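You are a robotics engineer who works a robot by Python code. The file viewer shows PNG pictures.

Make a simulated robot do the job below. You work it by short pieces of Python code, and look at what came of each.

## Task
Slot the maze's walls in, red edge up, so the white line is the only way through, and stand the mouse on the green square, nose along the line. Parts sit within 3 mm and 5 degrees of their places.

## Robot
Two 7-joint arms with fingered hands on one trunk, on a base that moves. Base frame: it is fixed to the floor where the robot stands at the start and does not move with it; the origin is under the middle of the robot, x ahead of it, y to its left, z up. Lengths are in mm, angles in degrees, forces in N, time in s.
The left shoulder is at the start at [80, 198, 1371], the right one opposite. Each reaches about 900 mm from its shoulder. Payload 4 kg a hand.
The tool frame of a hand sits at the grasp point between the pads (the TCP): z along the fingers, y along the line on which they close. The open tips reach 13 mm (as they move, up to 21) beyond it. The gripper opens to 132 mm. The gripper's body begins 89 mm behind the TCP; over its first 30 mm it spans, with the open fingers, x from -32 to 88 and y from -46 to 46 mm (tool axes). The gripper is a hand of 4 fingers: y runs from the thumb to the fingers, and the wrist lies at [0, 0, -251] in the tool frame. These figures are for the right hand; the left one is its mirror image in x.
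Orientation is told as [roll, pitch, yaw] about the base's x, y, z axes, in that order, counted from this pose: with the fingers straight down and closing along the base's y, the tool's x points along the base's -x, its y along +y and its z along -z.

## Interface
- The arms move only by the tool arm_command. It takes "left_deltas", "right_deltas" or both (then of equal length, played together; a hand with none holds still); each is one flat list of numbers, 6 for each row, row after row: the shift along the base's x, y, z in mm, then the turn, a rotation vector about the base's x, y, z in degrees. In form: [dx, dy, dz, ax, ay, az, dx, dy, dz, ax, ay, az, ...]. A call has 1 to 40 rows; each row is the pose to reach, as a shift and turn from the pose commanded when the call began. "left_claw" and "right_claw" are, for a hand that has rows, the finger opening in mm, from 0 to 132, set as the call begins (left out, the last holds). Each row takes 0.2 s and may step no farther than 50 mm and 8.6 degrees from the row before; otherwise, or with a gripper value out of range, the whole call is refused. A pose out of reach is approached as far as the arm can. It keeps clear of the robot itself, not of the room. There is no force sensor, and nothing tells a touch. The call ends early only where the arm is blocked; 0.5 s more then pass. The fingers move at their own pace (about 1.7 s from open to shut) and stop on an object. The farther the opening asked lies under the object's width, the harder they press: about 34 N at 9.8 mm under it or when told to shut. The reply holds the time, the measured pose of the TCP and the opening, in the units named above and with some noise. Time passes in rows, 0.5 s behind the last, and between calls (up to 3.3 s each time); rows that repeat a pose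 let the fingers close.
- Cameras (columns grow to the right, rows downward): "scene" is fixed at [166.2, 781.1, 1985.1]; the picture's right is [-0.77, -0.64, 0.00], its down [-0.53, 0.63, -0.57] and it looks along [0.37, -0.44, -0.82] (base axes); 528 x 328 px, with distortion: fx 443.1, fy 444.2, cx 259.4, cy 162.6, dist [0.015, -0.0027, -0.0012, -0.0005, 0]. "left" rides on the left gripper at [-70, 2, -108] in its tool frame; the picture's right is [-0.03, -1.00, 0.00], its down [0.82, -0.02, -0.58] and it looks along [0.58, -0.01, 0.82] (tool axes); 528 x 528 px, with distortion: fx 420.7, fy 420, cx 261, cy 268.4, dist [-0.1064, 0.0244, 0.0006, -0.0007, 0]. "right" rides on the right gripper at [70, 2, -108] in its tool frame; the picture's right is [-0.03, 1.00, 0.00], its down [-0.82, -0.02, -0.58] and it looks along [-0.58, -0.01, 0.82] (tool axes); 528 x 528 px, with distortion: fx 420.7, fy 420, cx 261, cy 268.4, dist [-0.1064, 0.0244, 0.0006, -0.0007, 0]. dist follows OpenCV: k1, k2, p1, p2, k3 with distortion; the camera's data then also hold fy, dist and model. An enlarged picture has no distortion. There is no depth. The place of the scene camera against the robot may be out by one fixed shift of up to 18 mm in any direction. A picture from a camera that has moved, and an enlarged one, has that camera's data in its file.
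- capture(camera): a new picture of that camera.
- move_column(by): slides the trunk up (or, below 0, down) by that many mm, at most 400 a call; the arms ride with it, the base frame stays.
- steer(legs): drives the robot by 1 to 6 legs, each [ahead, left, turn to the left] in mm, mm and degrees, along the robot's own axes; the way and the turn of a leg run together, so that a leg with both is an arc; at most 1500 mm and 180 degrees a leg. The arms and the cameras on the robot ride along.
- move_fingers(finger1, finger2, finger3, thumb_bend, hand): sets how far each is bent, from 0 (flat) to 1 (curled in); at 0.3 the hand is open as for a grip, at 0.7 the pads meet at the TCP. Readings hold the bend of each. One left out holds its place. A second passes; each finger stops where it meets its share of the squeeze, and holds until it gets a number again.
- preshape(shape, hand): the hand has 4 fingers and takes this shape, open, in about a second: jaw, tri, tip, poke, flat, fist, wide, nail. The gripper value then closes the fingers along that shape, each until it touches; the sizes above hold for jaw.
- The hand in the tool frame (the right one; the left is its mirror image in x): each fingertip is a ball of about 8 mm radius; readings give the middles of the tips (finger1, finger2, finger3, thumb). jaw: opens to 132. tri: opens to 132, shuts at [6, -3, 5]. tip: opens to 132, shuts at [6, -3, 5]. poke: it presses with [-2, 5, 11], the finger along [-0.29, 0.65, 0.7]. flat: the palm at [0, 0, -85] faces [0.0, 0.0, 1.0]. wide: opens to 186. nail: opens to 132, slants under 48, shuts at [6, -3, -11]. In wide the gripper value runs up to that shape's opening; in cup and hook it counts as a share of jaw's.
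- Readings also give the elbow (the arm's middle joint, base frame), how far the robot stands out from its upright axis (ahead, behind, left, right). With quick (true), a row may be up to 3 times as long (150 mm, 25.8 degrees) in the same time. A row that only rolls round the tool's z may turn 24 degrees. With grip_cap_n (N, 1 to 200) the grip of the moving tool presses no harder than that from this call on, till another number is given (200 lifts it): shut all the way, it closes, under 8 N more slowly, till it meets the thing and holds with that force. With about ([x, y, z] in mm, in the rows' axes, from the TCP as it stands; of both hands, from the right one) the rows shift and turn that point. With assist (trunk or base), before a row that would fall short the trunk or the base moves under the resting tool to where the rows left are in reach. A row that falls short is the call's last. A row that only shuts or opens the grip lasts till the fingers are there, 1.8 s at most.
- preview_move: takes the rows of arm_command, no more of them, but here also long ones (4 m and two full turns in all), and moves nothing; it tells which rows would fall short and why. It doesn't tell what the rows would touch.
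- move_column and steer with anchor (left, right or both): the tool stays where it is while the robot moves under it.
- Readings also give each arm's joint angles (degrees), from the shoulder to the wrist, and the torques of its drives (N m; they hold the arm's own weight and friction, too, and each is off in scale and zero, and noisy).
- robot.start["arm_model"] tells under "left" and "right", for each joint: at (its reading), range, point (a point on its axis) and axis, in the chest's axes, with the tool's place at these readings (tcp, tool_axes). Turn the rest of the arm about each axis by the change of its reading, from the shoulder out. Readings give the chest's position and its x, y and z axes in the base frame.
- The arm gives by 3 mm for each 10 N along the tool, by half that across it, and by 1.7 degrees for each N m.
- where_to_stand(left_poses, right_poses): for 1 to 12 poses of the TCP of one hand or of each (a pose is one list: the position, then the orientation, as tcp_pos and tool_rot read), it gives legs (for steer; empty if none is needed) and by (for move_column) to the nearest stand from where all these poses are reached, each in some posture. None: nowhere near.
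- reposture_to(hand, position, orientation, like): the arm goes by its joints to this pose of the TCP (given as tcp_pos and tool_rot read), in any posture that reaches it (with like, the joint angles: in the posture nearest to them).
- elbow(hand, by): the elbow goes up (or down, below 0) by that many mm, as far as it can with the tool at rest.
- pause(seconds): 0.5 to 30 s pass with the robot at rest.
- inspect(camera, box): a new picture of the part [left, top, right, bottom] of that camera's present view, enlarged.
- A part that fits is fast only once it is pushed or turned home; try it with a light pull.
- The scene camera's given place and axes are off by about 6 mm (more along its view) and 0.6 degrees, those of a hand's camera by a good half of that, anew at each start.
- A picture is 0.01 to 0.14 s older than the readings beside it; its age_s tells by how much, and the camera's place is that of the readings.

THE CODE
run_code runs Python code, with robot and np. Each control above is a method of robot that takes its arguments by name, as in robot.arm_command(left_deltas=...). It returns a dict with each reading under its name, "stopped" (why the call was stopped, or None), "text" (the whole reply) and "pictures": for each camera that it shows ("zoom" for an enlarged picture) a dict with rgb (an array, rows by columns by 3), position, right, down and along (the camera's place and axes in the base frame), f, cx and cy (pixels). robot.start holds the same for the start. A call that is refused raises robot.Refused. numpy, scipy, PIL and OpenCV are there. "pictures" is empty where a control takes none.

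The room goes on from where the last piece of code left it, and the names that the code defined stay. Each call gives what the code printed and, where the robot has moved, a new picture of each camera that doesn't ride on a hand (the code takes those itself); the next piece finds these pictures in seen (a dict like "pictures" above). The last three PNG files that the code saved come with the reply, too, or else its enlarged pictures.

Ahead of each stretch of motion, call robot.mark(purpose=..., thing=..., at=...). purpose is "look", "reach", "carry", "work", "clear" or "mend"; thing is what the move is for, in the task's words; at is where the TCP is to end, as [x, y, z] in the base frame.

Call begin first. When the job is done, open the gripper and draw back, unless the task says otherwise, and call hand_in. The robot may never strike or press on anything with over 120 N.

Request:
begin()

```text
The code runs in /workdir/runs/start0.
time_s: 0.0
left_tcp_pos: [252.9, 432.6, 997.9]
left_tool_rot: [0.1, 0.0, 0.0]
left_finger_gap: 132.0
left_shape: jaw
left_bend: [0.3, 0.3, 0.3, 0.3]
left_fingertips: [[-18.7, 74.0, 4.9], [18.2, 73.8, 4.9], [17.8, -74.1, 4.8], [-18.1, -73.4, 5.8]]
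left_joint angles: [53.7, -46.6, 81.9, 82.7, 105.8, 163.9, 142.1]
left_joint torques: [-0.22, 5.84, 15.77, 7.56, -0.02, 0.03, -0.08]
left_elbow: [84.5, 201.0, 1142.4]
right_tcp_pos: [371.7, -111.1, 998.8]
right_tool_rot: [0.0, 0.0, 0.0]
right_finger_gap: 131.7
right_shape: jaw
right_bend: [0.3, 0.3, 0.3, 0.3]
right_fingertips: [[19.1, 73.6, 5.2], [-17.9, 73.8, 5.2], [-18.4, -74.1, 4.9], [17.8, -73.5, 5.1]]
right_joint angles: [-16.4, -43.2, 81.6, 79.7, 105.8, 163.9, 32.3]
right_joint torques: [0.21, 5.11, 11.35, 6.3, 0.09, -0.04, 0.01]
right_elbow: [96.4, -193.6, 1141.9]
trunk travel left (down, up): [-780.0, 60.0]
robot x, y, heading: [-0.8, -2.4, -0.4]
stands out: [433.0, 275.0, 516.0, 298.0]
chest position: [1.8, 1.7, 1370.1]
chest axes: [[1.0, 0.0, -0.0008], [0.0, 1.0, -0.0005], [0.0008, 0.0005, 1.0]]
at 0 s; pictures: scene
```

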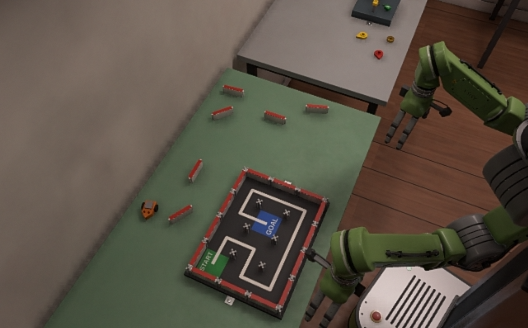

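```python
import numpy as np, cv2
from PIL import Image
print(robot.start.keys())
for k,v in robot.start['pictures'].items():
    print(k, {a:(b if a!='rgb' else b.shape) for a,b in v.items()})
print(robot.start['arm_model'])
r=robot.inspect(camera='scene', box=[175,160,345,325])
print(r['text'])
z=r['pictures']['zoom']; print({a:(b if a!='rgb' else b.shape) for a,b in z.items()})
Image.fromarray(z['rgb']).save('a.png')
r=robot.capture(camera='left'); Image.fromarray(r['pictures']['left']['rgb']).save('l.png')
print({a:(b if a!='rgb' else b.shape) for a,b in r['pictures']['left'].items()})
r=robot.capture(camera='right'); Image.fromarray(r['pictures']['right']['rgb']).save('r.png')
```

```text
dict_keys(['stopped', 'text', 'time_s', 'left_tcp_pos', 'left_tool_rot', 'left_finger_gap', 'left_shape', 'left_bend', 'left_fingertips', 'left_joint angles', 'left_joint torques', 'left_elbow', 'right_tcp_pos', 'right_tool_rot', 'right_finger_gap', 'right_shape', 'right_bend', 'right_fingertips', 'right_joint angles', 'right_joint torques', 'right_elbow', 'trunk travel left (down, up)', 'robot x, y, heading', 'stands out', 'chest position', 'chest axes', 'pictures', 'arm_model'])
scene {'position': array([ 166.2,  781.1, 1985.1]), 'right': array([-0.7659, -0.643 ,  0.    ]), 'down': array([-0.5262,  0.6268, -0.5747]), 'along': array([ 0.3695, -0.4402, -0.8184]), 'f': 443.1, 'cx': 259.4, 'cy': 162.6, 'fy': 444.2, 'dist': array([ 0.015 , -0.0027, -0.0012, -0.0005,  0.    ]), 'model': 'radial', 'age_s': 0.042, 'rgb': (328, 528, 3)}
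right {'position': array([ 303.6, -109.2, 1106.8]), 'right': array([ 0.0249,  0.9997, -0.0013]), 'down': array([ 0.8162, -0.0196,  0.5774]), 'along': array([ 0.5772, -0.0155, -0.8164]), 'f': 420.7, 'cx': 261.0, 'cy': 268.4, 'fy': 420.0, 'dist': array([-0.1064,  0.0244,  0.0006, -0.0007,  0.    ]), 'model': 'radial', 'age_s': 0.048, 'rgb': (528, 528, 3)}
left {'position': array([ 323.7,  433.9, 1107.7]), 'right': array([ 2.470e-02, -9.997e-01,  4.000e-04]), 'down': array([-0.816 , -0.0199,  0.5777]), 'along': array([-0.5775, -0.0145, -0.8163]), 'f': 420.7, 'cx': 261.0, 'cy': 268.4, 'fy': 420.0, 'dist': array([-0.1064,  0.0244,  0.0006, -0.0007,  0.    ]), 'model': 'radial', 'age_s': 0.046, 'rgb': (528, 528, 3)}
{'left': {'at': [53.74, -46.58, 81.9, 82.72, 105.82, 163.86, 142.07], 'range': [[-107.0, 107.0], [-66.0, 124.0], [-26.0, 95.0], [2.0, 147.0], [-164.0, 164.0], [-164.0, 164.0], [-172.0, 172.0]], 'point': [[78.8, 196.9, 100.3], [78.9, 196.9, 0.3], [6.8, 98.6, -115.2], [81.7, 200.6, -231.3], [142.7, 283.8, -217.1], [250.9, 431.4, -119.4], [251.0, 431.4, -189.4]], 'axis': [[-0.0008, -0.0005, 1.0], [0.8064, -0.5914, 0.0004], [0.8064, -0.5914, 0.0004], [0.8064, -0.5914, 0.0004], [-0.5216, -0.7115, -0.4709], [-0.6835, -0.5324, 0.4993], [-0.0008, -0.0005, 1.0]], 'slides': [False, False, False, False, False, False, False], 'tcp': [251.1, 431.5, -370.8], 'tool_axes': [[-1.0, 0.0002, -0.0008], [0.0002, 1.0, 0.0005], [0.0008, 0.0005, -1.0]]}, 'right': {'at': [-16.44, -43.24, 81.6, 79.69, 105.83, 163.86, 32.26], 'range': [[-107.0, 107.0], [-66.0, 124.0], [-26.0, 95.0], [2.0, 147.0], [-164.0, 164.0], [-164.0, 164.0], [-172.0, 172.0]], 'point': [[78.8, -198.2, 100.2], [78.9, -198.2, 0.1], [-31.4, -230.7, -122.3], [95.8, -193.1, -231.5], [194.7, -164.0, -217.3], [370.2, -112.2, -119.6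], [370.3, -112.2, -189.6]], 'axis': [[0.0008, 0.0005, -1.0], [0.283, -0.9591, -0.0002], [0.283, -0.9591, -0.0002], [0.283, -0.9591, -0.0002], [0.8461, 0.2495, 0.4711], [0.7327, 0.4625, -0.4992], [0.001, 0.0005, -1.0]], 'slides': [False, False, False, False, False, False, False], 'tcp': [370.4, -112.1, -370.9], 'tool_axes': [[-1.0, 0.0, -0.0009], [0.0, 1.0, 0.0005], [0.001, 0.0005, -1.0]]}}
2.00 times; it has an f, cx and cy of its own
{'position': array([ 166.2,  781.1, 1985.1]), 'right': array([-0.7659, -0.643 ,  0.    ]), 'down': array([-0.5262,  0.6268, -0.5747]), 'along': array([ 0.3695, -0.4402, -0.8184]), 'f': 884.5, 'cx': 262.7, 'cy': 5.1, 'age_s': 0.042, 'rgb': (328, 528, 3)}
{'position': array([ 323.7,  433.9, 1107.7]), 'right': array([ 2.470e-02, -9.997e-01,  4.000e-04]), 'down': array([-0.816 , -0.0199,  0.5777]), 'along': array([-0.5775, -0.0145, -0.8163]), 'f': 420.7, 'cx': 261.0, 'cy': 268.4, 'fy': 420.0, 'dist': array([-0.1064,  0.0244,  0.0006, -0.0007,  0.    ]), 'model': 'radial', 'age_s': 0.046, 'rgb': (528, 528, 3)}
at 0 s; pictures: a.png, l.png, r.png
```

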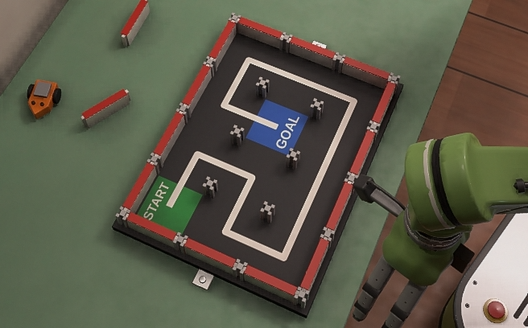

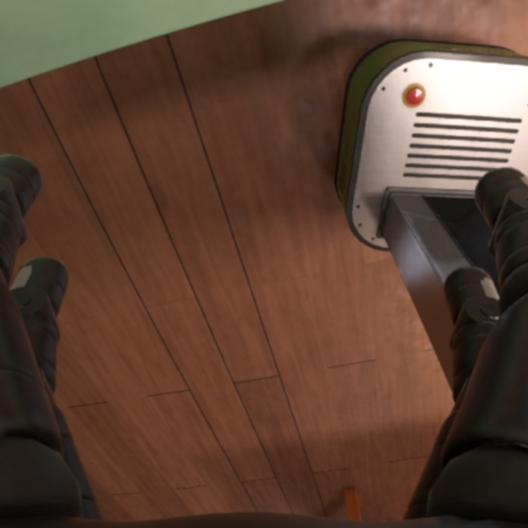

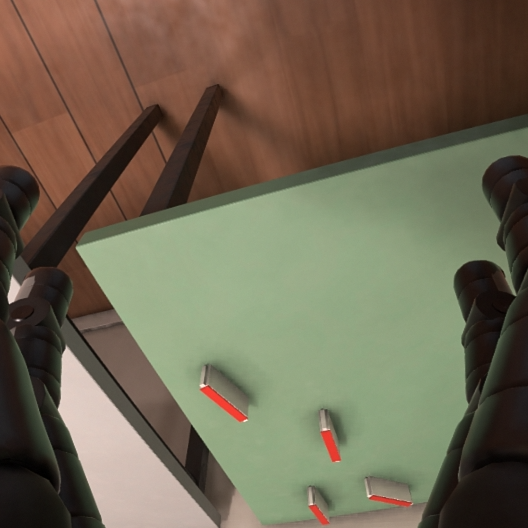

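```python
import pickle
def cam(p): return {k:v for k,v in p.items() if k!='rgb'}
PICS={}
def zoom(camera, box, name, up=2):
    r=robot.inspect(camera=camera, box=box)
    z=r['pictures']['zoom']; PICS[name]=z
    im=Image.fromarray(z['rgb']); im=im.resize((im.width*up,im.height*up),Image.BICUBIC); im.save(name+'.png')
    print(name, r['text'], z['f'],z['cx'],z['cy'],z['rgb'].shape)
    return z
zoom('scene',[210,160,340,240],'m1')
zoom('scene',[180,235,310,320],'m2')
zoom('scene',[130,155,220,230],'m3')
```

```text
m1 4.06 times; it has an f, cx and cy of its own 1799.9 200.6 12.6 (328, 528, 3)
m2 3.88 times; it has an f, cx and cy of its own 1718.3 319.7 -280.0 (328, 528, 3)
m3 4.39 times; it has an f, cx and cy of its own 1944.8 633.8 33.1 (328, 528, 3)
at 0 s; pictures: m1.png, m2.png, m3.png
```

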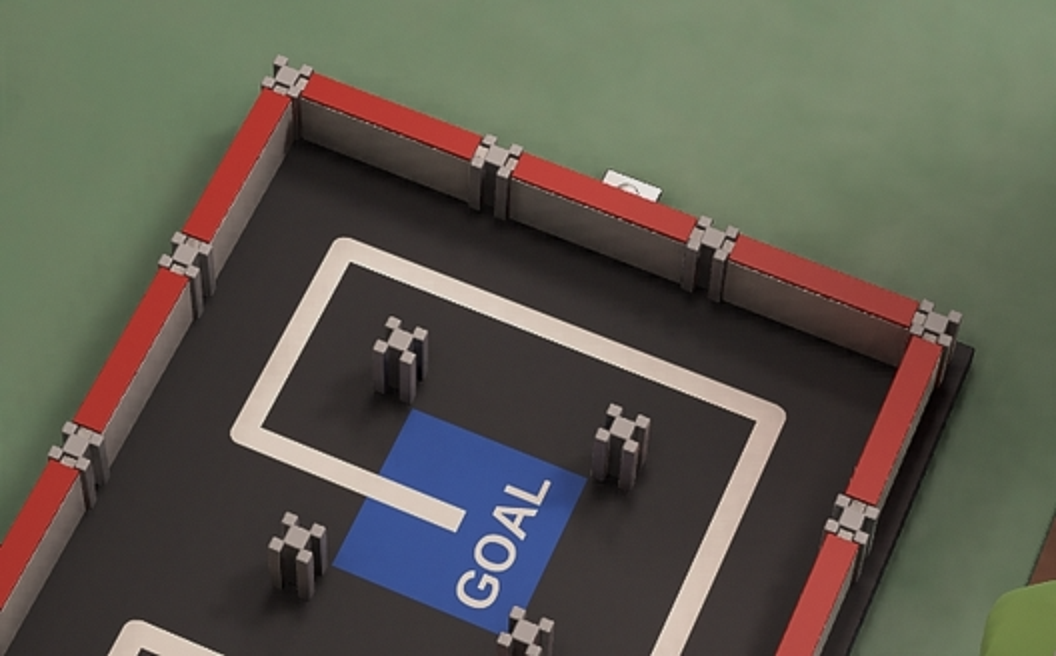

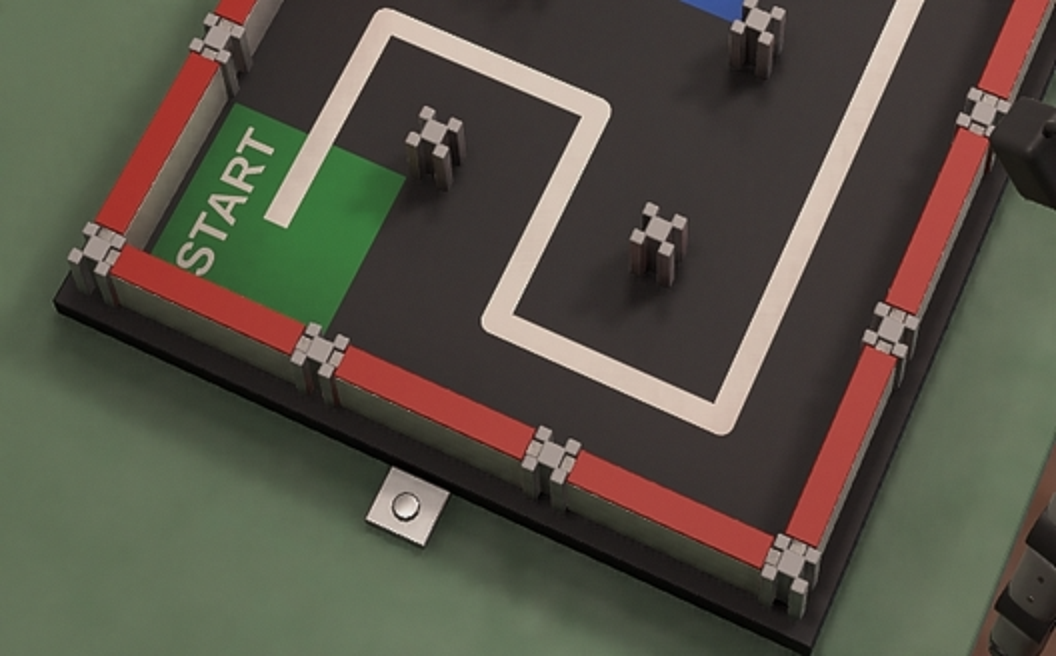

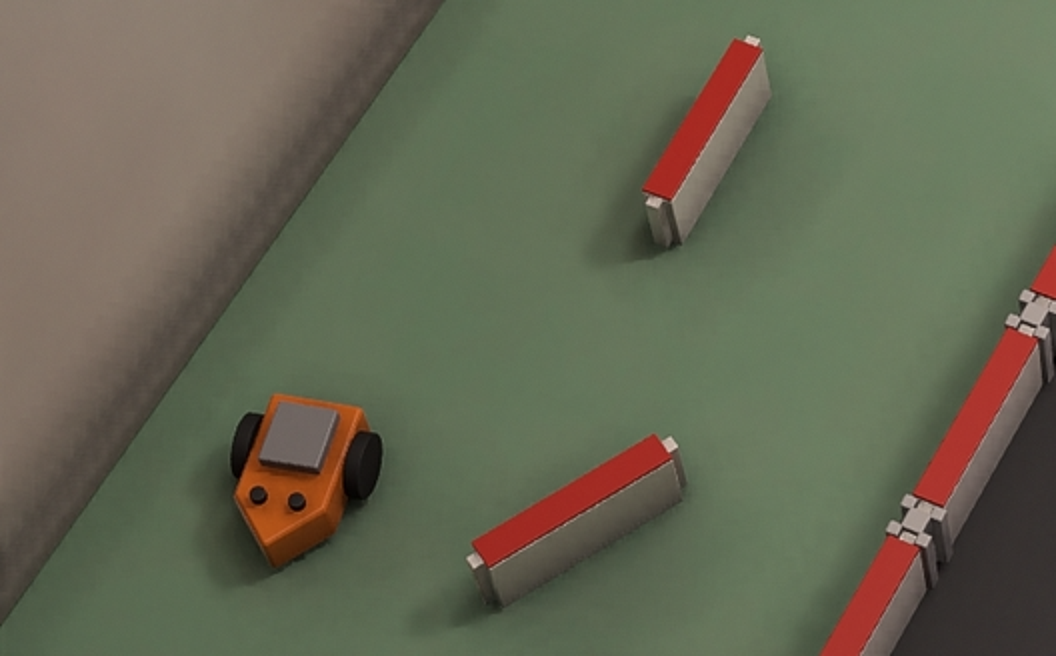

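```python
zoom('scene',[205,75,293,130],'w1')
zoom('scene',[255,85,343,140],'w2')
zoom('scene',[220,215,308,270],'m4')
```

```text
w1 6.00 times; it has an f, cx and cy of its own 2657.3 326.0 523.1 (328, 528, 3)
w2 6.00 times; it has an f, cx and cy of its own 2657.3 26.5 463.4 (328, 528, 3)
m4 5.99 times; it has an f, cx and cy of its own 2653.4 236.3 -313.2 (328, 528, 3)
at 0 s; pictures: w1.png, w2.png, m4.png
```

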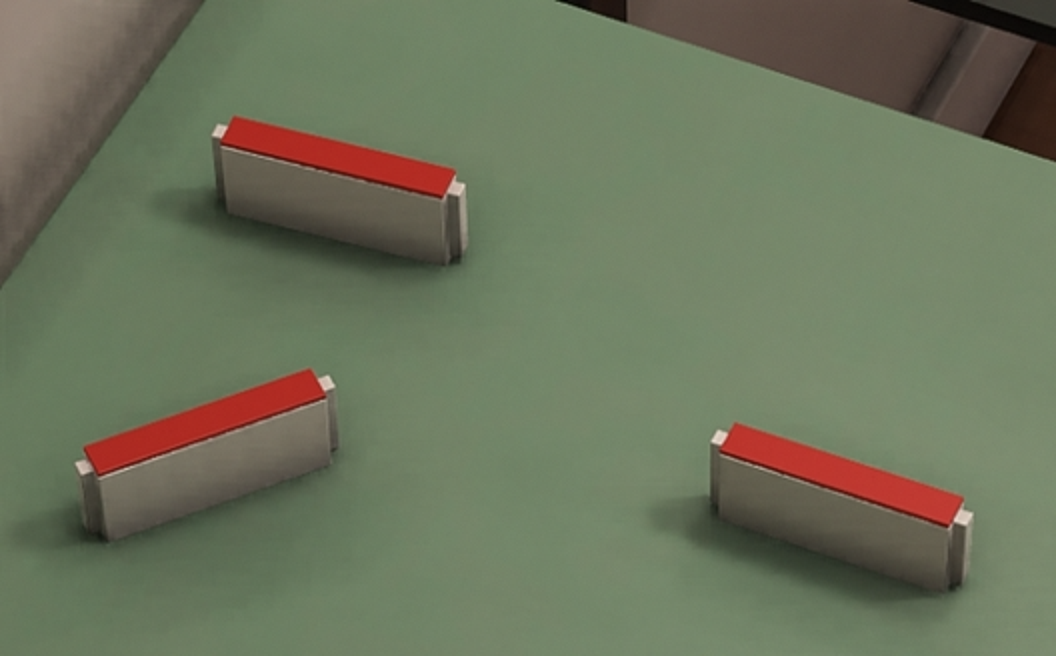

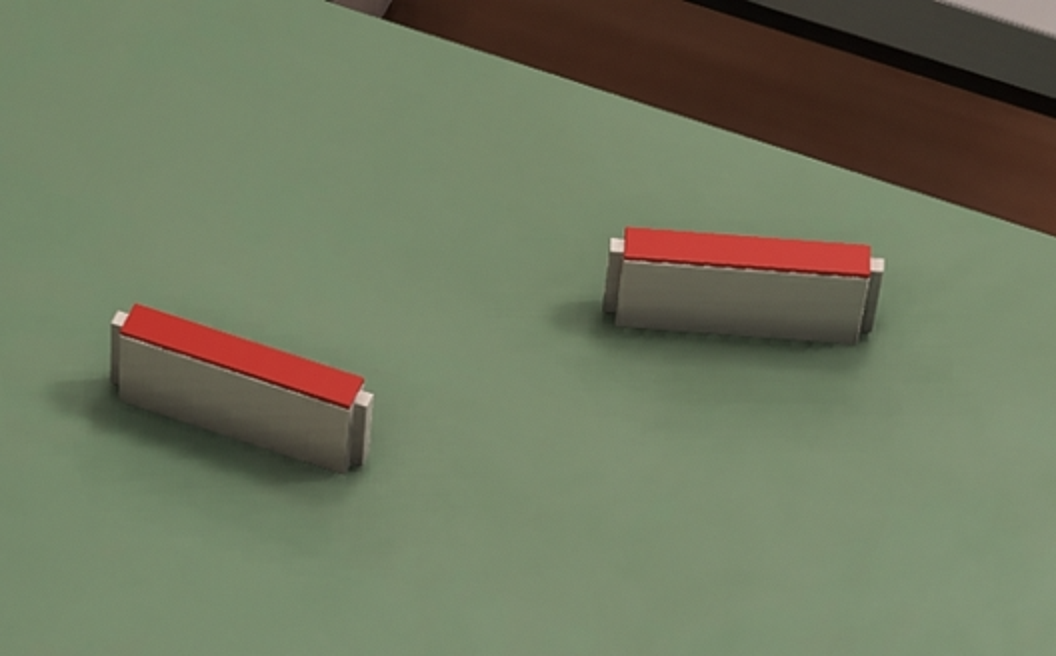

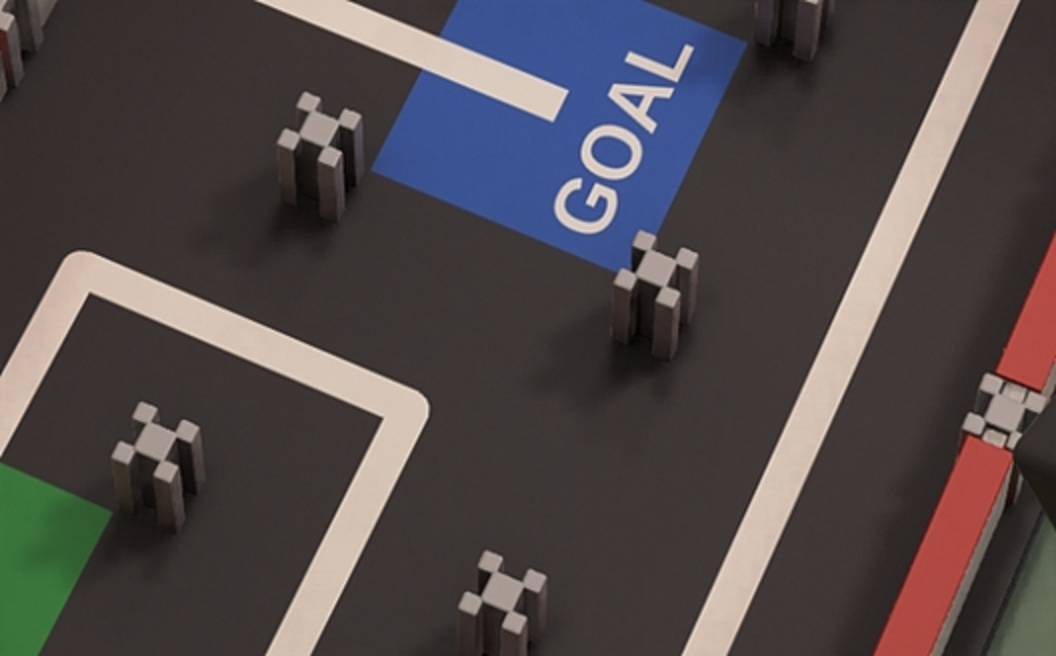

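```python
zoom('right',[180,345,280,445],'rw1')
zoom('right',[285,395,373,483],'rw2')
zoom('right',[295,405,418,528],'rw3')
```

```text
rw1 5.09 times; it has an f, cx and cy of its own 2140.3 425.0 -391.8 (528, 528, 3)
rw2 5.59 times; it has an f, cx and cy of its own 2350.0 -128.2 -715.5 (528, 528, 3)
rw3 3.88 times; it has an f, cx and cy of its own 1631.3 -124.8 -536.8 (528, 528, 3)
at 0 s; pictures: rw1.png, rw2.png, rw3.png
```

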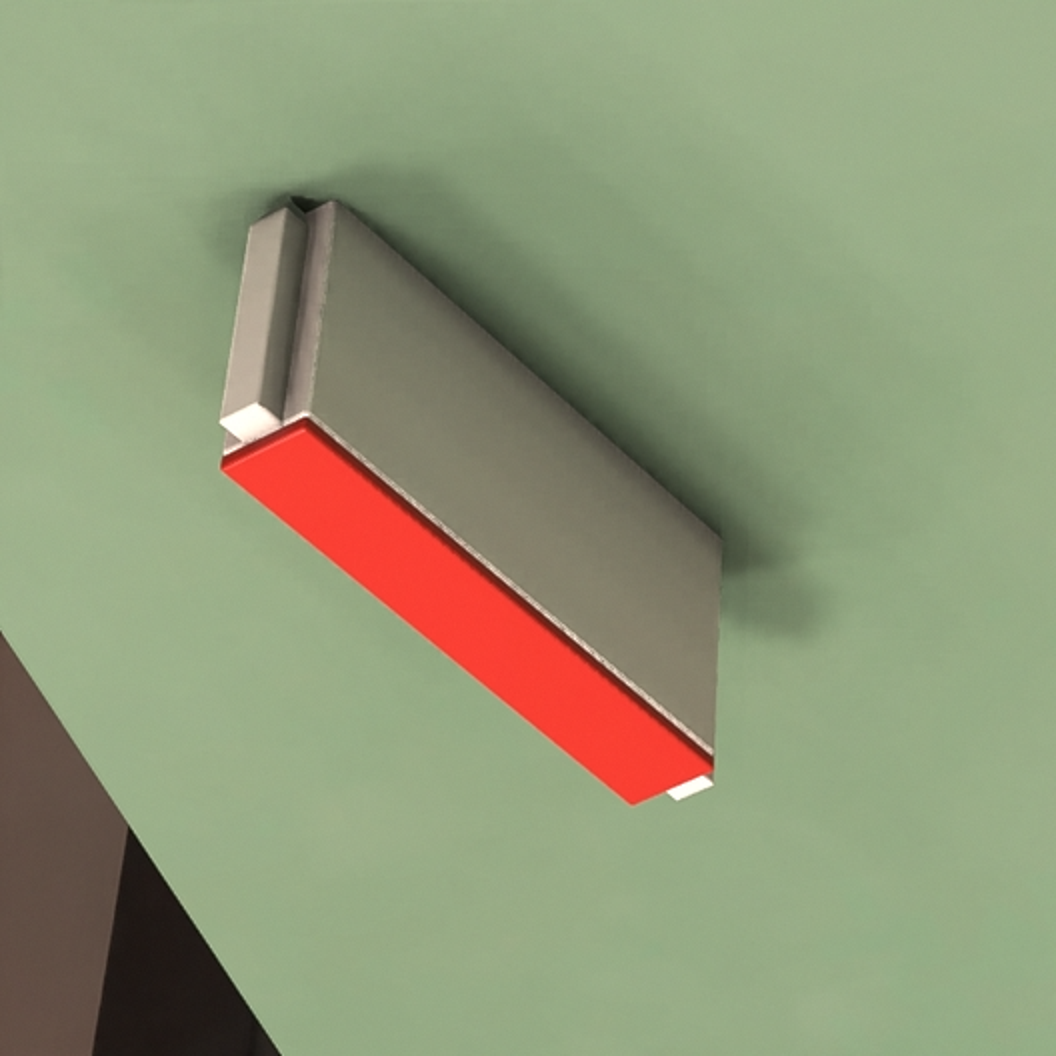

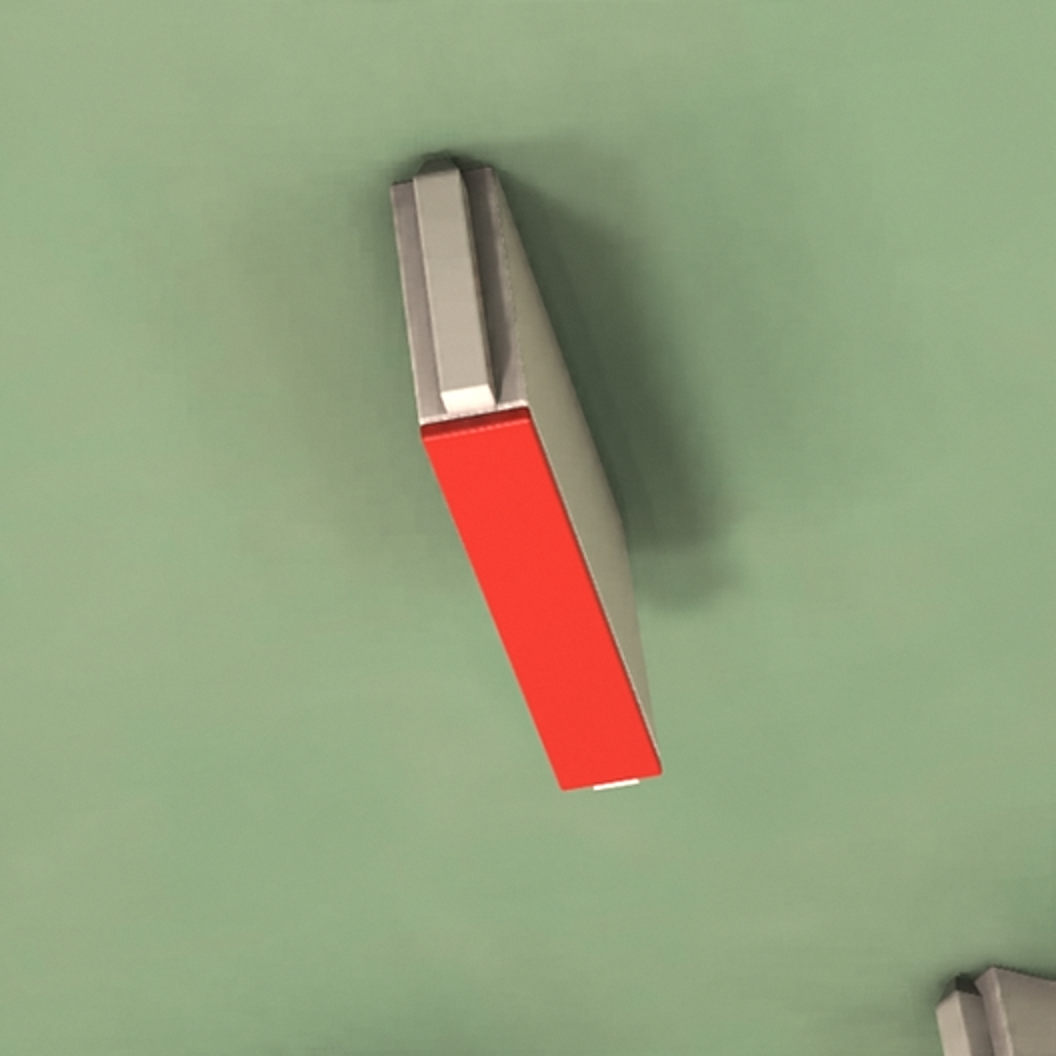

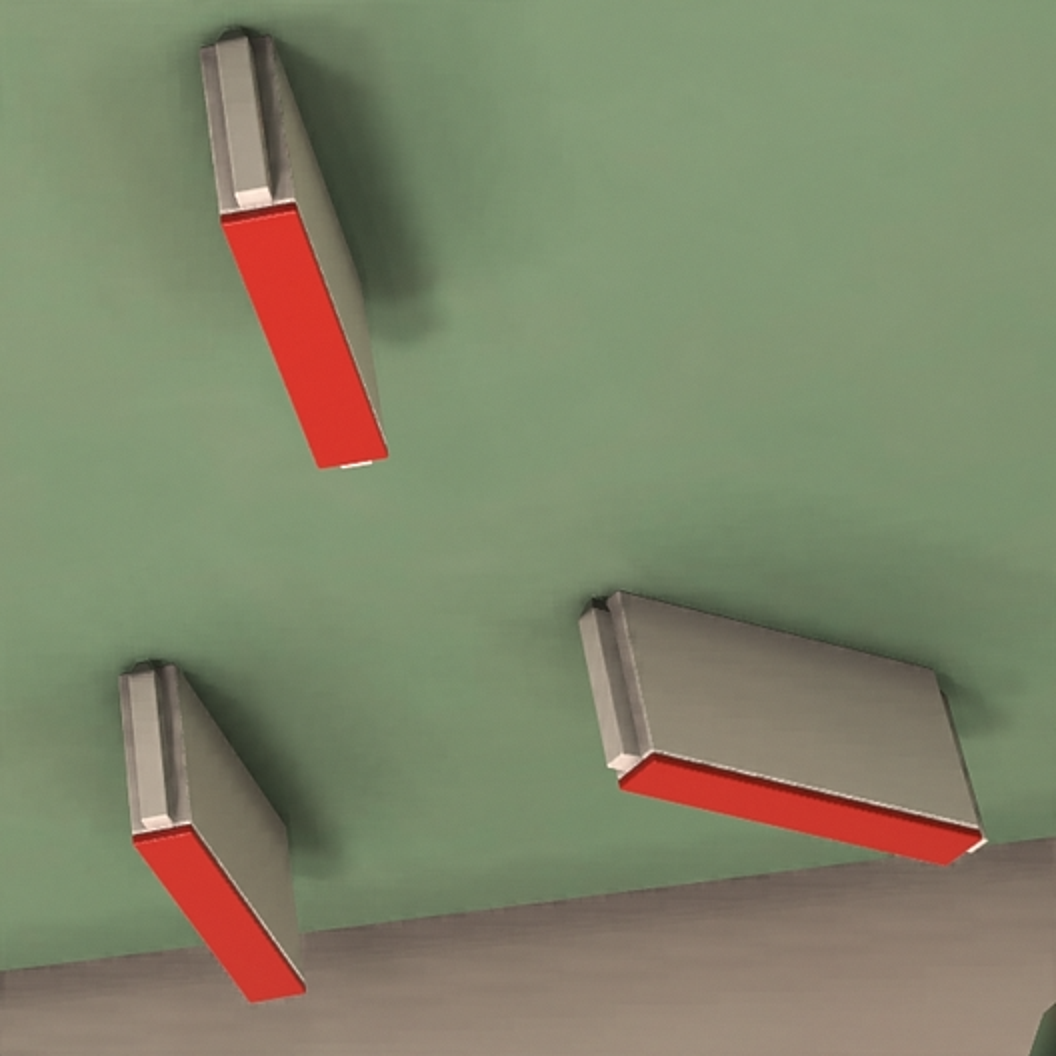

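```python
def ray(p,u,v,up=1):
    u=(u+0.5)/up-0.5; v=(v+0.5)/up-0.5
    if 'dist' in p:
        K=np.array([[p['f'],0,p['cx']],[0,p['fy'],p['cy']],[0,0,1]])
        x,y=cv2.undistortPoints(np.array([[[u,v]]],float),K,np.array(p['dist']))[0,0]
    else:
        x=(u-p['cx'])/p['f']; y=(v-p['cy'])/p['f']
    d=np.array(p['along'])+x*np.array(p['right'])+y*np.array(p['down'])
    return np.array(p['position'],float), d/np.linalg.norm(d)
def onz(p,u,v,z,up=1):
    o,d=ray(p,u,v,up); return o+d*(z-o[2])/d[2]
def tri(rays):
    A=np.zeros((3,3));b=np.zeros(3)
    for o,d in rays:
        M=np.eye(3)-np.outer(d,d);A+=M;b+=M@o
    X=np.linalg.solve(A,b)
    return X,[np.linalg.norm(np.cross(X-o,d)) for o,d in rays]
np.set_printoptions(precision=1,suppress=True)
P=PICS
prs=[('w2',(870,246),'rw1',(222,468)),('w2',(869,275),'rw1',(305,430)),('w2',(624,259),'rw1',(713,771)),('w2',(626,228),'rw1',(632,805)),
('w2',(858,344),'rw1',(334,200)),('w2',(616,325),'rw1',(722,540)),
('w2',(364,377),'rw2',(424,440)),('w2',(351,404),'rw2',(530,419)),('w2',(121,331),'rw2',(662,773)),('w2',(135,304),'rw2',(562,791)),('w2',(347,472),'rw2',(494,167)),
('w1',(456,170),'rw3',(134,843)),('w1',(445,195),'rw3',(192,833)),('w1',(221,144),'rw3',(306,993)),('w1',(233,117),'rw3',(249,1002)),
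('w1',(311,369),'rw3',(620,787)),('w1',(326,396),'rw3',(655,761)),('w1',(99,473),'rw3',(982,840)),('w1',(84,446),'rw3',(947,866)),('w1',(331,463),'rw3',(621,591)),('w1',(108,540),'rw3',(934,669))]
for a,pa,b,pb in prs:
    X,e=tri([ray(P[a],*pa,2),ray(P[b],*pb,2)]); print(a,b,X,np.round(e,1))
```

```text
w2 rw1 [ 663.9 -184.6  821.3] [1.8 1.8]
w2 rw1 [ 657.6 -175.3  821.5] [1.5 1.5]
w2 rw1 [ 717.2 -135.7  820.3] [1. 1.]
w2 rw1 [ 723.7 -145.3  820.4] [1.5 1.5]
w2 rw1 [ 656.9 -175.2  791.5] [1.7 1.7]
w2 rw1 [ 716.9 -135.8  790.4] [1.7 1.7]
w2 rw2 [747.2 -50.5 820.5] [1.2 1.2]
w2 rw2 [743.6 -39.8 820.7] [1.2 1.2]
w2 rw2 [812.9 -19.8 819.5] [1. 1.]
w2 rw2 [816.6 -30.7 819.3] [0.9 0.9]
w2 rw2 [743.2 -39.7 790.6] [1.4 1.4]
w1 rw3 [946.3 -55.3 818.4] [1.5 1.5]
w1 rw3 [941.6 -44.9 819. ] [1.5 1.5]
w1 rw3 [1009.1  -18.5  817.9] [1. 1.]
w1 rw3 [1014.3  -29.4  817.5] [1.1 1.1]
w1 rw3 [926.1  32.3 818.4] [0.9 0.9]
w1 rw3 [915.6  37.3 818.6] [0.7 0.7]
w1 rw3 [946.1 101.7 818.7] [0.5 0.5]
w1 rw3 [956.5  97.1 818.7] [0.7 0.7]
w1 rw3 [915.5  37.4 788.4] [1.3 1.3]
w1 rw3 [946.1 101.6 788. ] [1.1 1.1]
at 0 s; pictures: none, as the robot has not moved
```

```python
posts_px={ (0,4):('m1',288,76),(1,4):('m1',497,156),(2,4):('m1',712,238),(3,4):('m1',936,323),(0,3):('m1',185,253),(0,2):('m1',78,445),(3,3):('m1',853,518),
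(1,3):('m1',400,340),(2,3):('m1',622,427),(1,2):('m4',320,130),(2,2):('m4',656,267),(1,1):('m4',156,441),(2,1):('m4',503,591),(3,2):('m4',1004,410),
(0,1):('m2',219,38),(0,0):('m2',97,245),(1,0):('m2',320,349),(2,0):('m2',552,454),(3,0):('m2',791,562),(3,1):('m2',890,327)}
def fitgrid(pts):
    ij=np.array(list(pts.keys()),float); X=np.array(list(pts.values()))[:,:2]
    A=np.c_[ij,np.ones(len(ij))]
    M=np.linalg.lstsq(A,X,rcond=None)[0]
    return M, X-A@M
for z in (825,830,835):
    pts={k:onz(P[v[0]],v[1],v[2],z,2) for k,v in posts_px.items()}
    M,res=fitgrid(pts); print(z,np.round(M,2).tolist(),np.linalg.norm(M[:2],axis=1),np.degrees(np.arctan2(M[:2,1],M[:2,0])),np.abs(res).max())
for k,v in pts.items(): print(k,v)
print('wall E',[onz(P['m3'],u,v,820,2) for u,v in [(735,39),(762,48),(670,199),(642,190)]])
print('wall F',[onz(P['m3'],u,v,820,2) for u,v in [(656,434),(672,458),(488,567),(471,542)]])
print('mouse',[onz(P['m3'],u,v,815,2) for u,v in [(273,394),(362,407),(322,517),(265,540),(235,495)]])
print('table corners', [onz(robot.start['pictures']['scene'],u,v,790) for u,v in [(225,68),(380,116),(298,327),(48,327)]])
zoom('scene',[125,190,180,230],'mo')
zoom('scene',[195,255,283,310],'m5')
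```

```text
825 [[-85.8, -23.75], [23.94, -85.98], [612.69, 548.02]] [89.  89.3] [-164.5  -74.4] 0.7205505302704296
830 [[-85.43, -23.65], [23.84, -85.61], [610.77, 549.02]] [88.6 88.9] [-164.5  -74.4] 0.7174449767394435
835 [[-85.06, -23.54], [23.73, -85.24], [608.84, 550.03]] [88.3 88.5] [-164.5  -74.4] 0.7143394232083438
(0, 4) [703.8 208.9 835. ]
(1, 4) [618.7 185.6 835. ]
(2, 4) [533.8 162.2 835. ]
(3, 4) [448.3 138.4 835. ]
(0, 3) [680.7 294.1 835. ]
(0, 2) [656.  379.2 835. ]
(3, 3) [424.6 223.2 835. ]
(1, 3) [595.1 271.1 835. ]
(2, 3) [510.2 247.2 835. ]
(1, 2) [570.7 356.5 835. ]
(2, 2) [486.1 332.5 835. ]
(1, 1) [547.3 441.5 835. ]
(2, 1) [462.2 417.9 835. ]
(3, 2) [401.2 308.8 835. ]
(0, 1) [631.9 464.9 835. ]
(0, 0) [609.5 549.5 835. ]
(1, 0) [523.8 526.7 835. ]
(2, 0) [438.5 503.  835. ]
(3, 0) [353.8 479.4 835. ]
(3, 1) [378.  394.1 835. ]
wall E [array([850.4, 271. , 820. ]), array([840. , 267.5, 820. ]), array([818.8, 336.2, 820. ]), array([829.2, 339.9, 820. ])]
wall F [array([754.1, 407.5, 820. ]), array([743.2, 410.6, 820. ]), array([760.8, 480. , 820. ]), array([772.1, 477.1, 820. ])]
mouse [array([869.8, 480.1, 815. ]), array([842.2, 463.8, 815. ]), array([820.6, 501.8, 815. ]), array([828.7, 520.2, 815. ]), array([849.6, 515.2, 815. ])]
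table corners [array([1094.4, -117.8,  790. ]), array([ 507.2, -291.7,  790. ]), array([291.6, 474.6, 790. ]), array([791.4, 892.7, 790. ])]
mo 8.22 times; it has an f, cx and cy of its own 3641.5 1141.3 -224.4 (328, 528, 3)
m5 5.99 times; it has an f, cx and cy of its own 2653.4 386.0 -552.0 (328, 528, 3)
at 0 s; pictures: mo.png, m5.png
```

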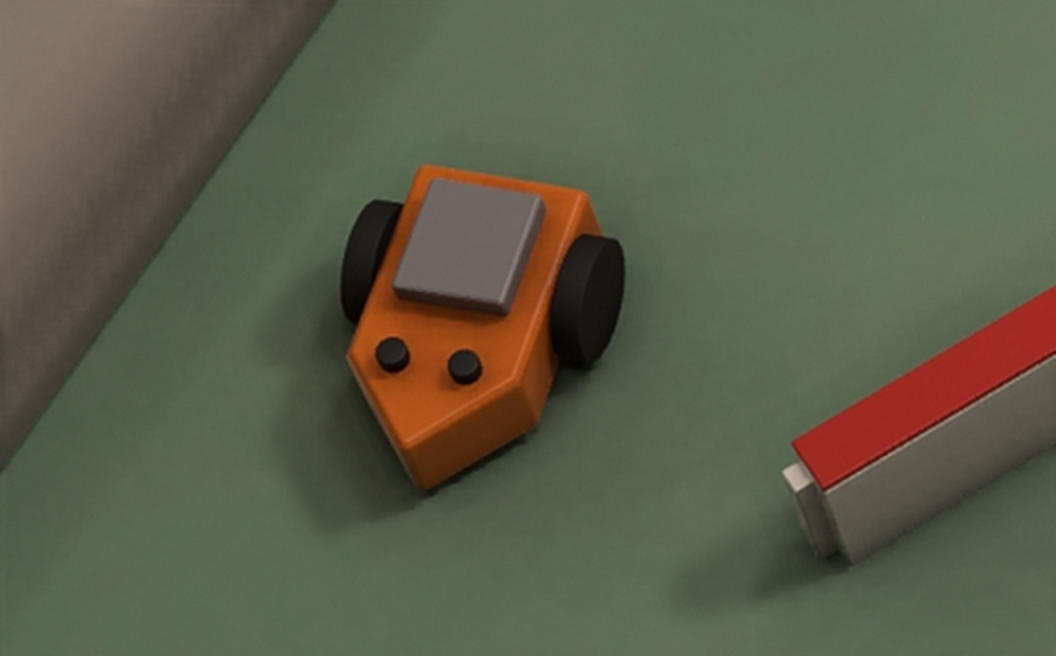

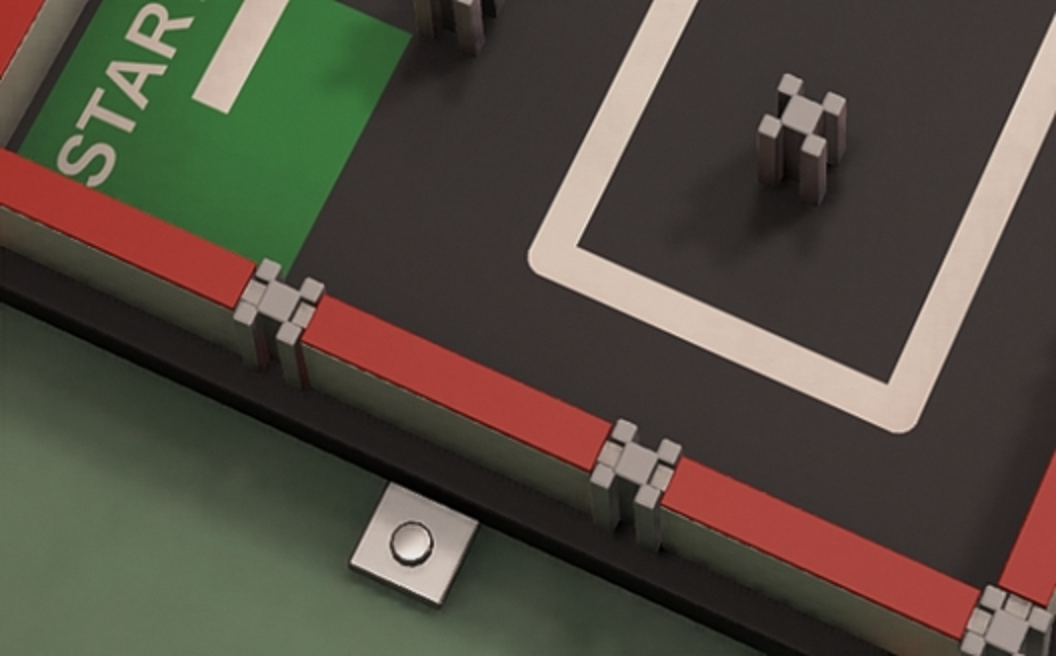

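```python
G={k:v for k,v in pts.items()}
M,_=fitgrid({k:onz(P[v[0]],v[1],v[2],830,2) for k,v in posts_px.items()})
def grid(i,j): return np.array([i,j,1.])@M
slots={'S1':(1,.5),'S2':(2,1.5),'S3':(2,2.5),'S4':(.5,2),'S5':(1.5,2),'S6':(1.5,3),'ST':(.5,.5)}
for k,v in slots.items(): print(k,grid(*v))
W={'A':(690.6,-160.2,33.5),'B':(780,-35.2,16),'C':(978,-37,21),'D':(936,67,64.8),'E':(834.6,303.6,107),'F':(757.5,443.8,75.6)}
rp=[[W[k][0],W[k][1],815,0,0,W[k][2]] for k in 'ABCD']+[[*grid(*slots[k]),825,0,0,15.6] for k in ('S4','S5','S6')]+[[*grid(*slots['S3']),825,0,0,105.6]]
lp=[[W[k][0],W[k][1],815,0,0,W[k][2]] for k in 'EF']+[[*grid(*slots[k]),825,0,0,105.6] for k in ('S1','S2')]+[[842,495,810,0,0,119.5],[*grid(.5,.5),820,0,0,-74.4]]
rp=[[float(x) for x in p] for p in rp]; lp=[[float(x) for x in p] for p in lp]
r=robot.where_to_stand(left_poses=lp,right_poses=rp); print(r['text'])
r=robot.where_to_stand(right_poses=rp); print(r['text'])
r=robot.where_to_stand(left_poses=lp); print(r['text'])
zoom('scene',[290,160,528,328],'rb')
zoom('scene',[330,20,528,200],'rb2')
```

```text
S1 [537.3 482.6]
S2 [475.7 373.3]
S3 [499.5 287.7]
S4 [615.7 366. ]
S5 [530.3 342.3]
S6 [554.1 256.7]
ST [580.  494.4]
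legs: [[375.0, 150.0, 0.0], [0.0, 0.0, 30.0]]
by: -100.0
legs: [[375.0, 150.0, 0.0], [0.0, 0.0, 15.0]]
by: -100.0
legs: [[375.0, 75.0, 0.0]]
by: -100.0
rb 1.96 times; it has an f, cx and cy of its own 868.8 -0.9 5.1 (328, 528, 3)
rb2 1.83 times; it has an f, cx and cy of its own 812.2 33.5 259.9 (328, 528, 3)
at 0 s; pictures: scene, rb.png, rb2.png
```

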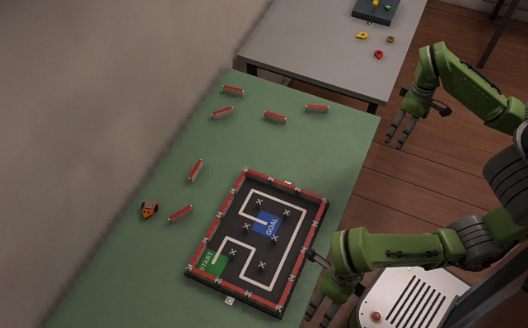

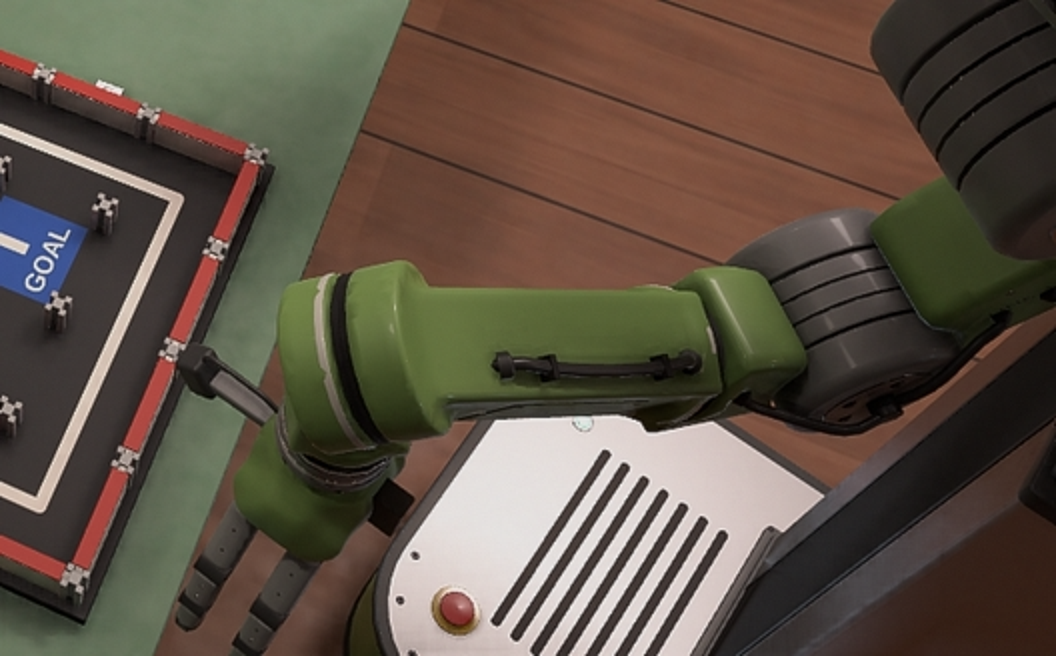

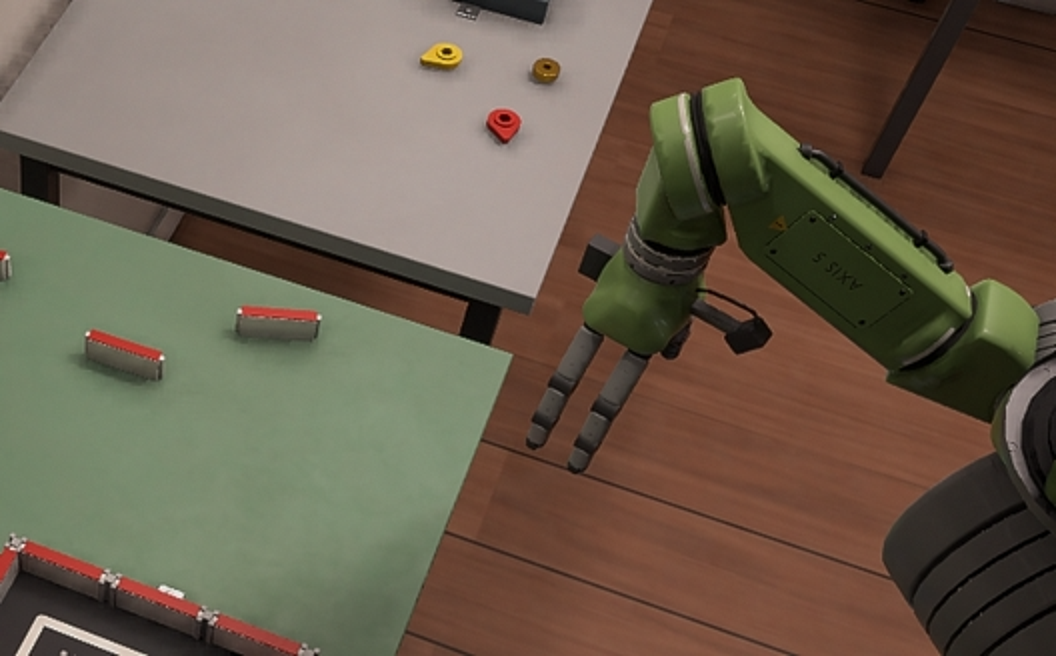

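```python
S0=robot.start['pictures']
X,e=tri([ray(P['rb'],456,607,2),ray(S0['left'],414,96)]); print('button',X,e)
zb=X[2]-15
print('column corner (left cam)',onz(S0['left'],388,190,zb),onz(S0['left'],527,196,zb),'base front',onz(S0['left'],450,45,zb),onz(S0['left'],338,190,zb))
print('column (scene)',onz(P['rb'],772,532,zb,2),onz(P['rb'],715,650,zb,2))
print('legs', onz(S0['right'],214,88,0),onz(S0['right'],153,108,0))
from scipy.spatial.transform import Rotation as Rot
from scipy.optimize import least_squares
AM=robot.start['arm_model']
def fk(hand,q,pts=False):
    m=AM[hand]; R=np.eye(3); t=np.zeros(3); ps=[]
    for k in range(7):
        a=np.array(m['axis'][k]); a=a/np.linalg.norm(a); p=np.array(m['point'][k])
        ps.append(R@p+t)
        Rk=Rot.from_rotvec(a*np.radians(q[k]-m['at'][k])).as_matrix()
        t=R@(p-Rk@p)+t; R=R@Rk
    T=R@np.array(m['tcp'])+t; A=R@np.array(m['tool_axes']).T
    return (T,A,ps) if pts else (T,A)
R0=np.diag([-1.,1,-1])
def Rtool(rpy): return Rot.from_euler('xyz',rpy,degrees=True).as_matrix()@R0
def ik(hand,pos,rpy,stand,q0=None):
    x,y,h,cz=stand; Rb=Rot.from_euler('z',h,degrees=True).as_matrix()
    p=Rb.T@(np.array(pos,float)-[x,y,cz]); Rt=Rb.T@Rtool(rpy)
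    m=AM[hand]; lo,hi=np.array(m['range']).T
    q0=np.clip(np.array(m['at'] if q0 is None else q0,float),lo+.01,hi-.01)
    def f(q):
        T,A=fk(hand,q); return np.r_[T-p,200*Rot.from_matrix(A@Rt.T).as_rotvec(),0.002*(q-q0)]
    s=least_squares(f,q0,bounds=(lo,hi)); return s.x,np.linalg.norm(s.fun[:6])
for stand in [(300,95,15.6,1200),(330,105,15.6,1220),(375,150,15,1270)]:
    print(stand)
    for hand,ps in (('right',rp),('left',lp)):
        for p in ps:
            q,e=ik(hand,p[:3],p[3:],stand); print(hand,np.array(p),q,round(e,1))
```

```text
button [145.9 121.8 264.7] [np.float64(8.144111041728252), np.float64(8.144111041728278)]
column corner (left cam) [-61.3 140.1 249.7] [ -61.6 -194.1  249.7] base front [242.6  74.8 249.7] [-65.3 252.8 249.7]
column (scene) [ -60.1 -161.7  249.7] [-69.4 -18.7 249.7]
legs [ 527.2 -234.2    0. ] [ 571.  -396.3    0. ]
(300, 95, 15.6, 1200)
right [ 690.6 -160.2  815.     0.     0.    33.5] [ 33.7 -56.4  88.1  80.6 120.3 147.3 -21.3] 0.0
right [780.  -35.2 815.    0.    0.   16. ] [  9.2 -30.8  77.9  68.2 114.  154.8  14.4] 0.0
right [978. -37. 815.   0.   0.  21.] [ 11.7  28.   37.8  40.3 129.8 134.8  22.7] 0.0
right [936.   67.  815.    0.    0.   64.8] [ -0.   19.2  47.9  40.2 128.2 137.  -11. ] 0.0
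right [615.7 366.  825.    0.    0.   15.6] [-51.5  10.5  45.3  61.  110.  159.4  71.5] 0.0
right [530.3 342.3 825.    0.    0.   15.6] [-60.8  -5.1  59.5  63.6 105.7 164.   76.5] 0.0
right [554.1 256.7 825.    0.    0.   15.6] [-53.8 -28.4  75.5  70.9 105.7 164.   69.5] 0.0
right [499.5 287.7 825.    0.    0.  105.6] [-63.5 -28.4  81.9  61.1 115.7 153.   -0.9] 0.0
left [834.6 303.6 815.    0.    0.  107. ] [ 19.1  67.5 -11.9  13.8 146.8 164.  172. ] 420.2
left [757.5 443.8 815.    0.    0.   75.6] [ 18.6  -0.1  56.5  58.3 111.4 164.  172. ] 260.4
left [537.3 482.6 825.    0.    0.  105.6] [107.  -60.9  25.8 147.  140.9 164.  172. ] 200.9
left [475.7 373.3 825.    0.    0.  105.6] [107.  -66.   24.8 147.  129.2 164.  172. ] 134.0
left [842.  495.  810.    0.    0.  119.5] [ 11.2  40.6 -12.1  96.4  86.6 164.  172. ] 402.5
left [580.  494.4 820.    0.    0.  -74.4] [ 20.7 -44.1  87.4  70.2 118.1 150.2  97.4] 0.0
(330, 105, 15.6, 1220)
right [ 690.6 -160.2  815.     0.     0.    33.5] [ 38.  -59.7  81.8  88.3 123.6 143.1 -22.3] 0.0
right [780.  -35.2 815.    0.    0.   16. ] [ 10.4 -37.3  74.6  76.7 117.  151.4  16.3] 0.0
right [978. -37. 815.   0.   0.  21.] [ 12.6  18.   43.9  44.8 129.  135.8  21.1] 0.0
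right [936.   67.  815.    0.    0.   64.8] [  0.2   9.2  53.5  44.7 128.1 137.1 -11.2] 0.0
right [615.7 366.  825.    0.    0.   15.6] [-54.4   5.1  45.8  65.1 112.5 156.7  76.9] 0.0
right [530.3 342.3 825.    0.    0.   15.6] [-64.5  -6.9  53.6  71.3 105.7 164.   80.2] 0.0
right [554.1 256.7 825.    0.    0.   15.6] [-58.  -29.8  67.9  79.9 105.7 164.   73.7] 0.0
right [499.5 287.7 825.    0.    0.  105.6] [-67.9 -30.7  77.1  67.3 117.6 150.7   5.5] 0.0
left [834.6 303.6 815.    0.    0.  107. ] [ 22.8  26.6  46.1   2.  146.6 164.  172. ] 416.7
left [757.5 443.8 815.    0.    0.   75.6] [ 23.6  -9.9  61.5  60.7 116.6 164.  172. ] 256.2
left [537.3 482.6 825.    0.    0.  105.6] [107.  -56.5  21.2 147.  137.3 164.  172. ] 178.8
left [475.7 373.3 825.    0.    0.  105.6] [107.  -66.   24.8 147.  124.1 164.  172. ] 112.0
left [842.  495.  810.    0.    0.  119.5] [ 32.3  38.7  24.   28.  130.7 164.  172. ] 400.0
left [580.  494.4 820.    0.    0.  -74.4] [ 22.6 -49.9  82.5  79.4 121.  146.6  98.4] 0.0
(375, 150, 15, 1270)
right [ 690.6 -160.2  815.     0.     0.    33.5] [ 51.5 -58.6  71.5  91.1 132.2 131.2 -27.8] 0.0
right [780.  -35.2 815.    0.    0.   16. ] [ 17.9 -44.2  65.2  87.1 127.2 138.4  18.3] 0.0
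right [978. -37. 815.   0.   0.  21.] [ 16.9   5.2  47.6  50.7 132.8 130.2  19.9] 0.0
right [936.   67.  815.    0.    0.   64.8] [  3.5  -5.5  57.   52.7 132.1 131.3 -11.2] 0.0
right [615.7 366.  825.    0.    0.   15.6] [-58.7  -8.8  47.1  73.7 120.9 146.7  89. ] 0.0
right [530.3 342.3 825.    0.    0.   15.6] [-70.6 -15.5  46.2  83.8 116.  152.6  96. ] 0.0
right [554.1 256.7 825.    0.    0.   15.6] [-64.5 -31.9  47.8  99.9 112.9 156.2  86.8] 0.0
right [499.5 287.7 825.    0.    0.  105.6] [-75.6 -37.7  66.3  81.1 124.9 141.7  19.8] 0.0
left [834.6 303.6 815.    0.    0.  107. ] [107.  -66.  -16.8 146.1 164.  137.6 172. ] 301.3
left [757.5 443.8 815.    0.    0.   75.6] [ 34.8 -24.3  51.4  81.6 127.6 164.  172. ] 255.9
left [537.3 482.6 825.    0.    0.  105.6] [107.  -49.4   9.9 147.  129.  164.  172. ] 138.2
left [475.7 373.3 825.    0.    0.  105.6] [107.  -62.3  17.6 147.  114.4 164.  172. ] 85.3
left [842.  495.  810.    0.    0.  119.5] [ 43.1   7.8  49.5  26.9 141.5 164.  172. ] 395.8
left [580.  494.4 820.    0.    0.  -74.4] [ 21.6 -57.8  67.2  96.7 129.7 134.8 108.7] 0.0
at 0 s; pictures: none, as the robot has not moved
```

```python
robot.mark(purpose='reach',thing='maze walls',at=[710,104,998])
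r=robot.steer(legs=[[334,66,15.6]])
print(r['text'])
for c in ('left','right'):
    p=robot.capture(camera=c)['pictures'][c]; PICS[c+'1']=p
    Image.fromarray(p['rgb']).resize((1056,1056),Image.BICUBIC).save(c+'1.png')
```

```text
time_s: 3.0
left_tcp_pos: [449.5, 595.8, 999.7]
left_tool_rot: [-0.1, 0.2, 15.4]
left_finger_gap: 132.0
left_shape: jaw
left_bend: [0.3, 0.3, 0.3, 0.3]
left_fingertips: [[-18.7, 74.0, 4.9], [18.2, 73.8, 4.9], [17.8, -74.1, 4.8], [-18.1, -73.4, 5.8]]
left_joint angles: [53.7, -46.6, 82.1, 82.6, 105.7, 163.9, 142.0]
left_joint torques: [0.04, 5.14, 16.27, 7.28, -0.05, 0.02, -0.07]
left_elbow: [343.5, 325.9, 1139.5]
right_tcp_pos: [709.1, 102.1, 998.4]
right_tool_rot: [-0.1, 0.2, 15.4]
right_finger_gap: 131.7
right_shape: jaw
right_bend: [0.3, 0.3, 0.3, 0.3]
right_fingertips: [[19.1, 73.6, 5.2], [-17.9, 73.8, 5.2], [-18.4, -74.1, 4.9], [17.8, -73.5, 5.1]]
right_joint angles: [-16.4, -43.2, 81.6, 79.6, 105.8, 163.8, 32.2]
right_joint torques: [0.47, 4.58, 11.53, 6.2, 0.08, -0.07, 0.0]
right_elbow: [464.9, -49.4, 1139.0]
trunk travel left (down, up): [-780.0, 60.0]
robot x, y, heading: [320.9, 111.2, 15.5]
stands out: [434.0, 275.0, 516.0, 297.0]
chest position: [321.4, 111.4, 1370.4]
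chest axes: [[0.9641, 0.2654, -0.0019], [-0.2654, 0.9641, -0.0008], [0.0016, 0.0012, 1.0]]
at 3 s; pictures: scene, left1.png, right1.png
```

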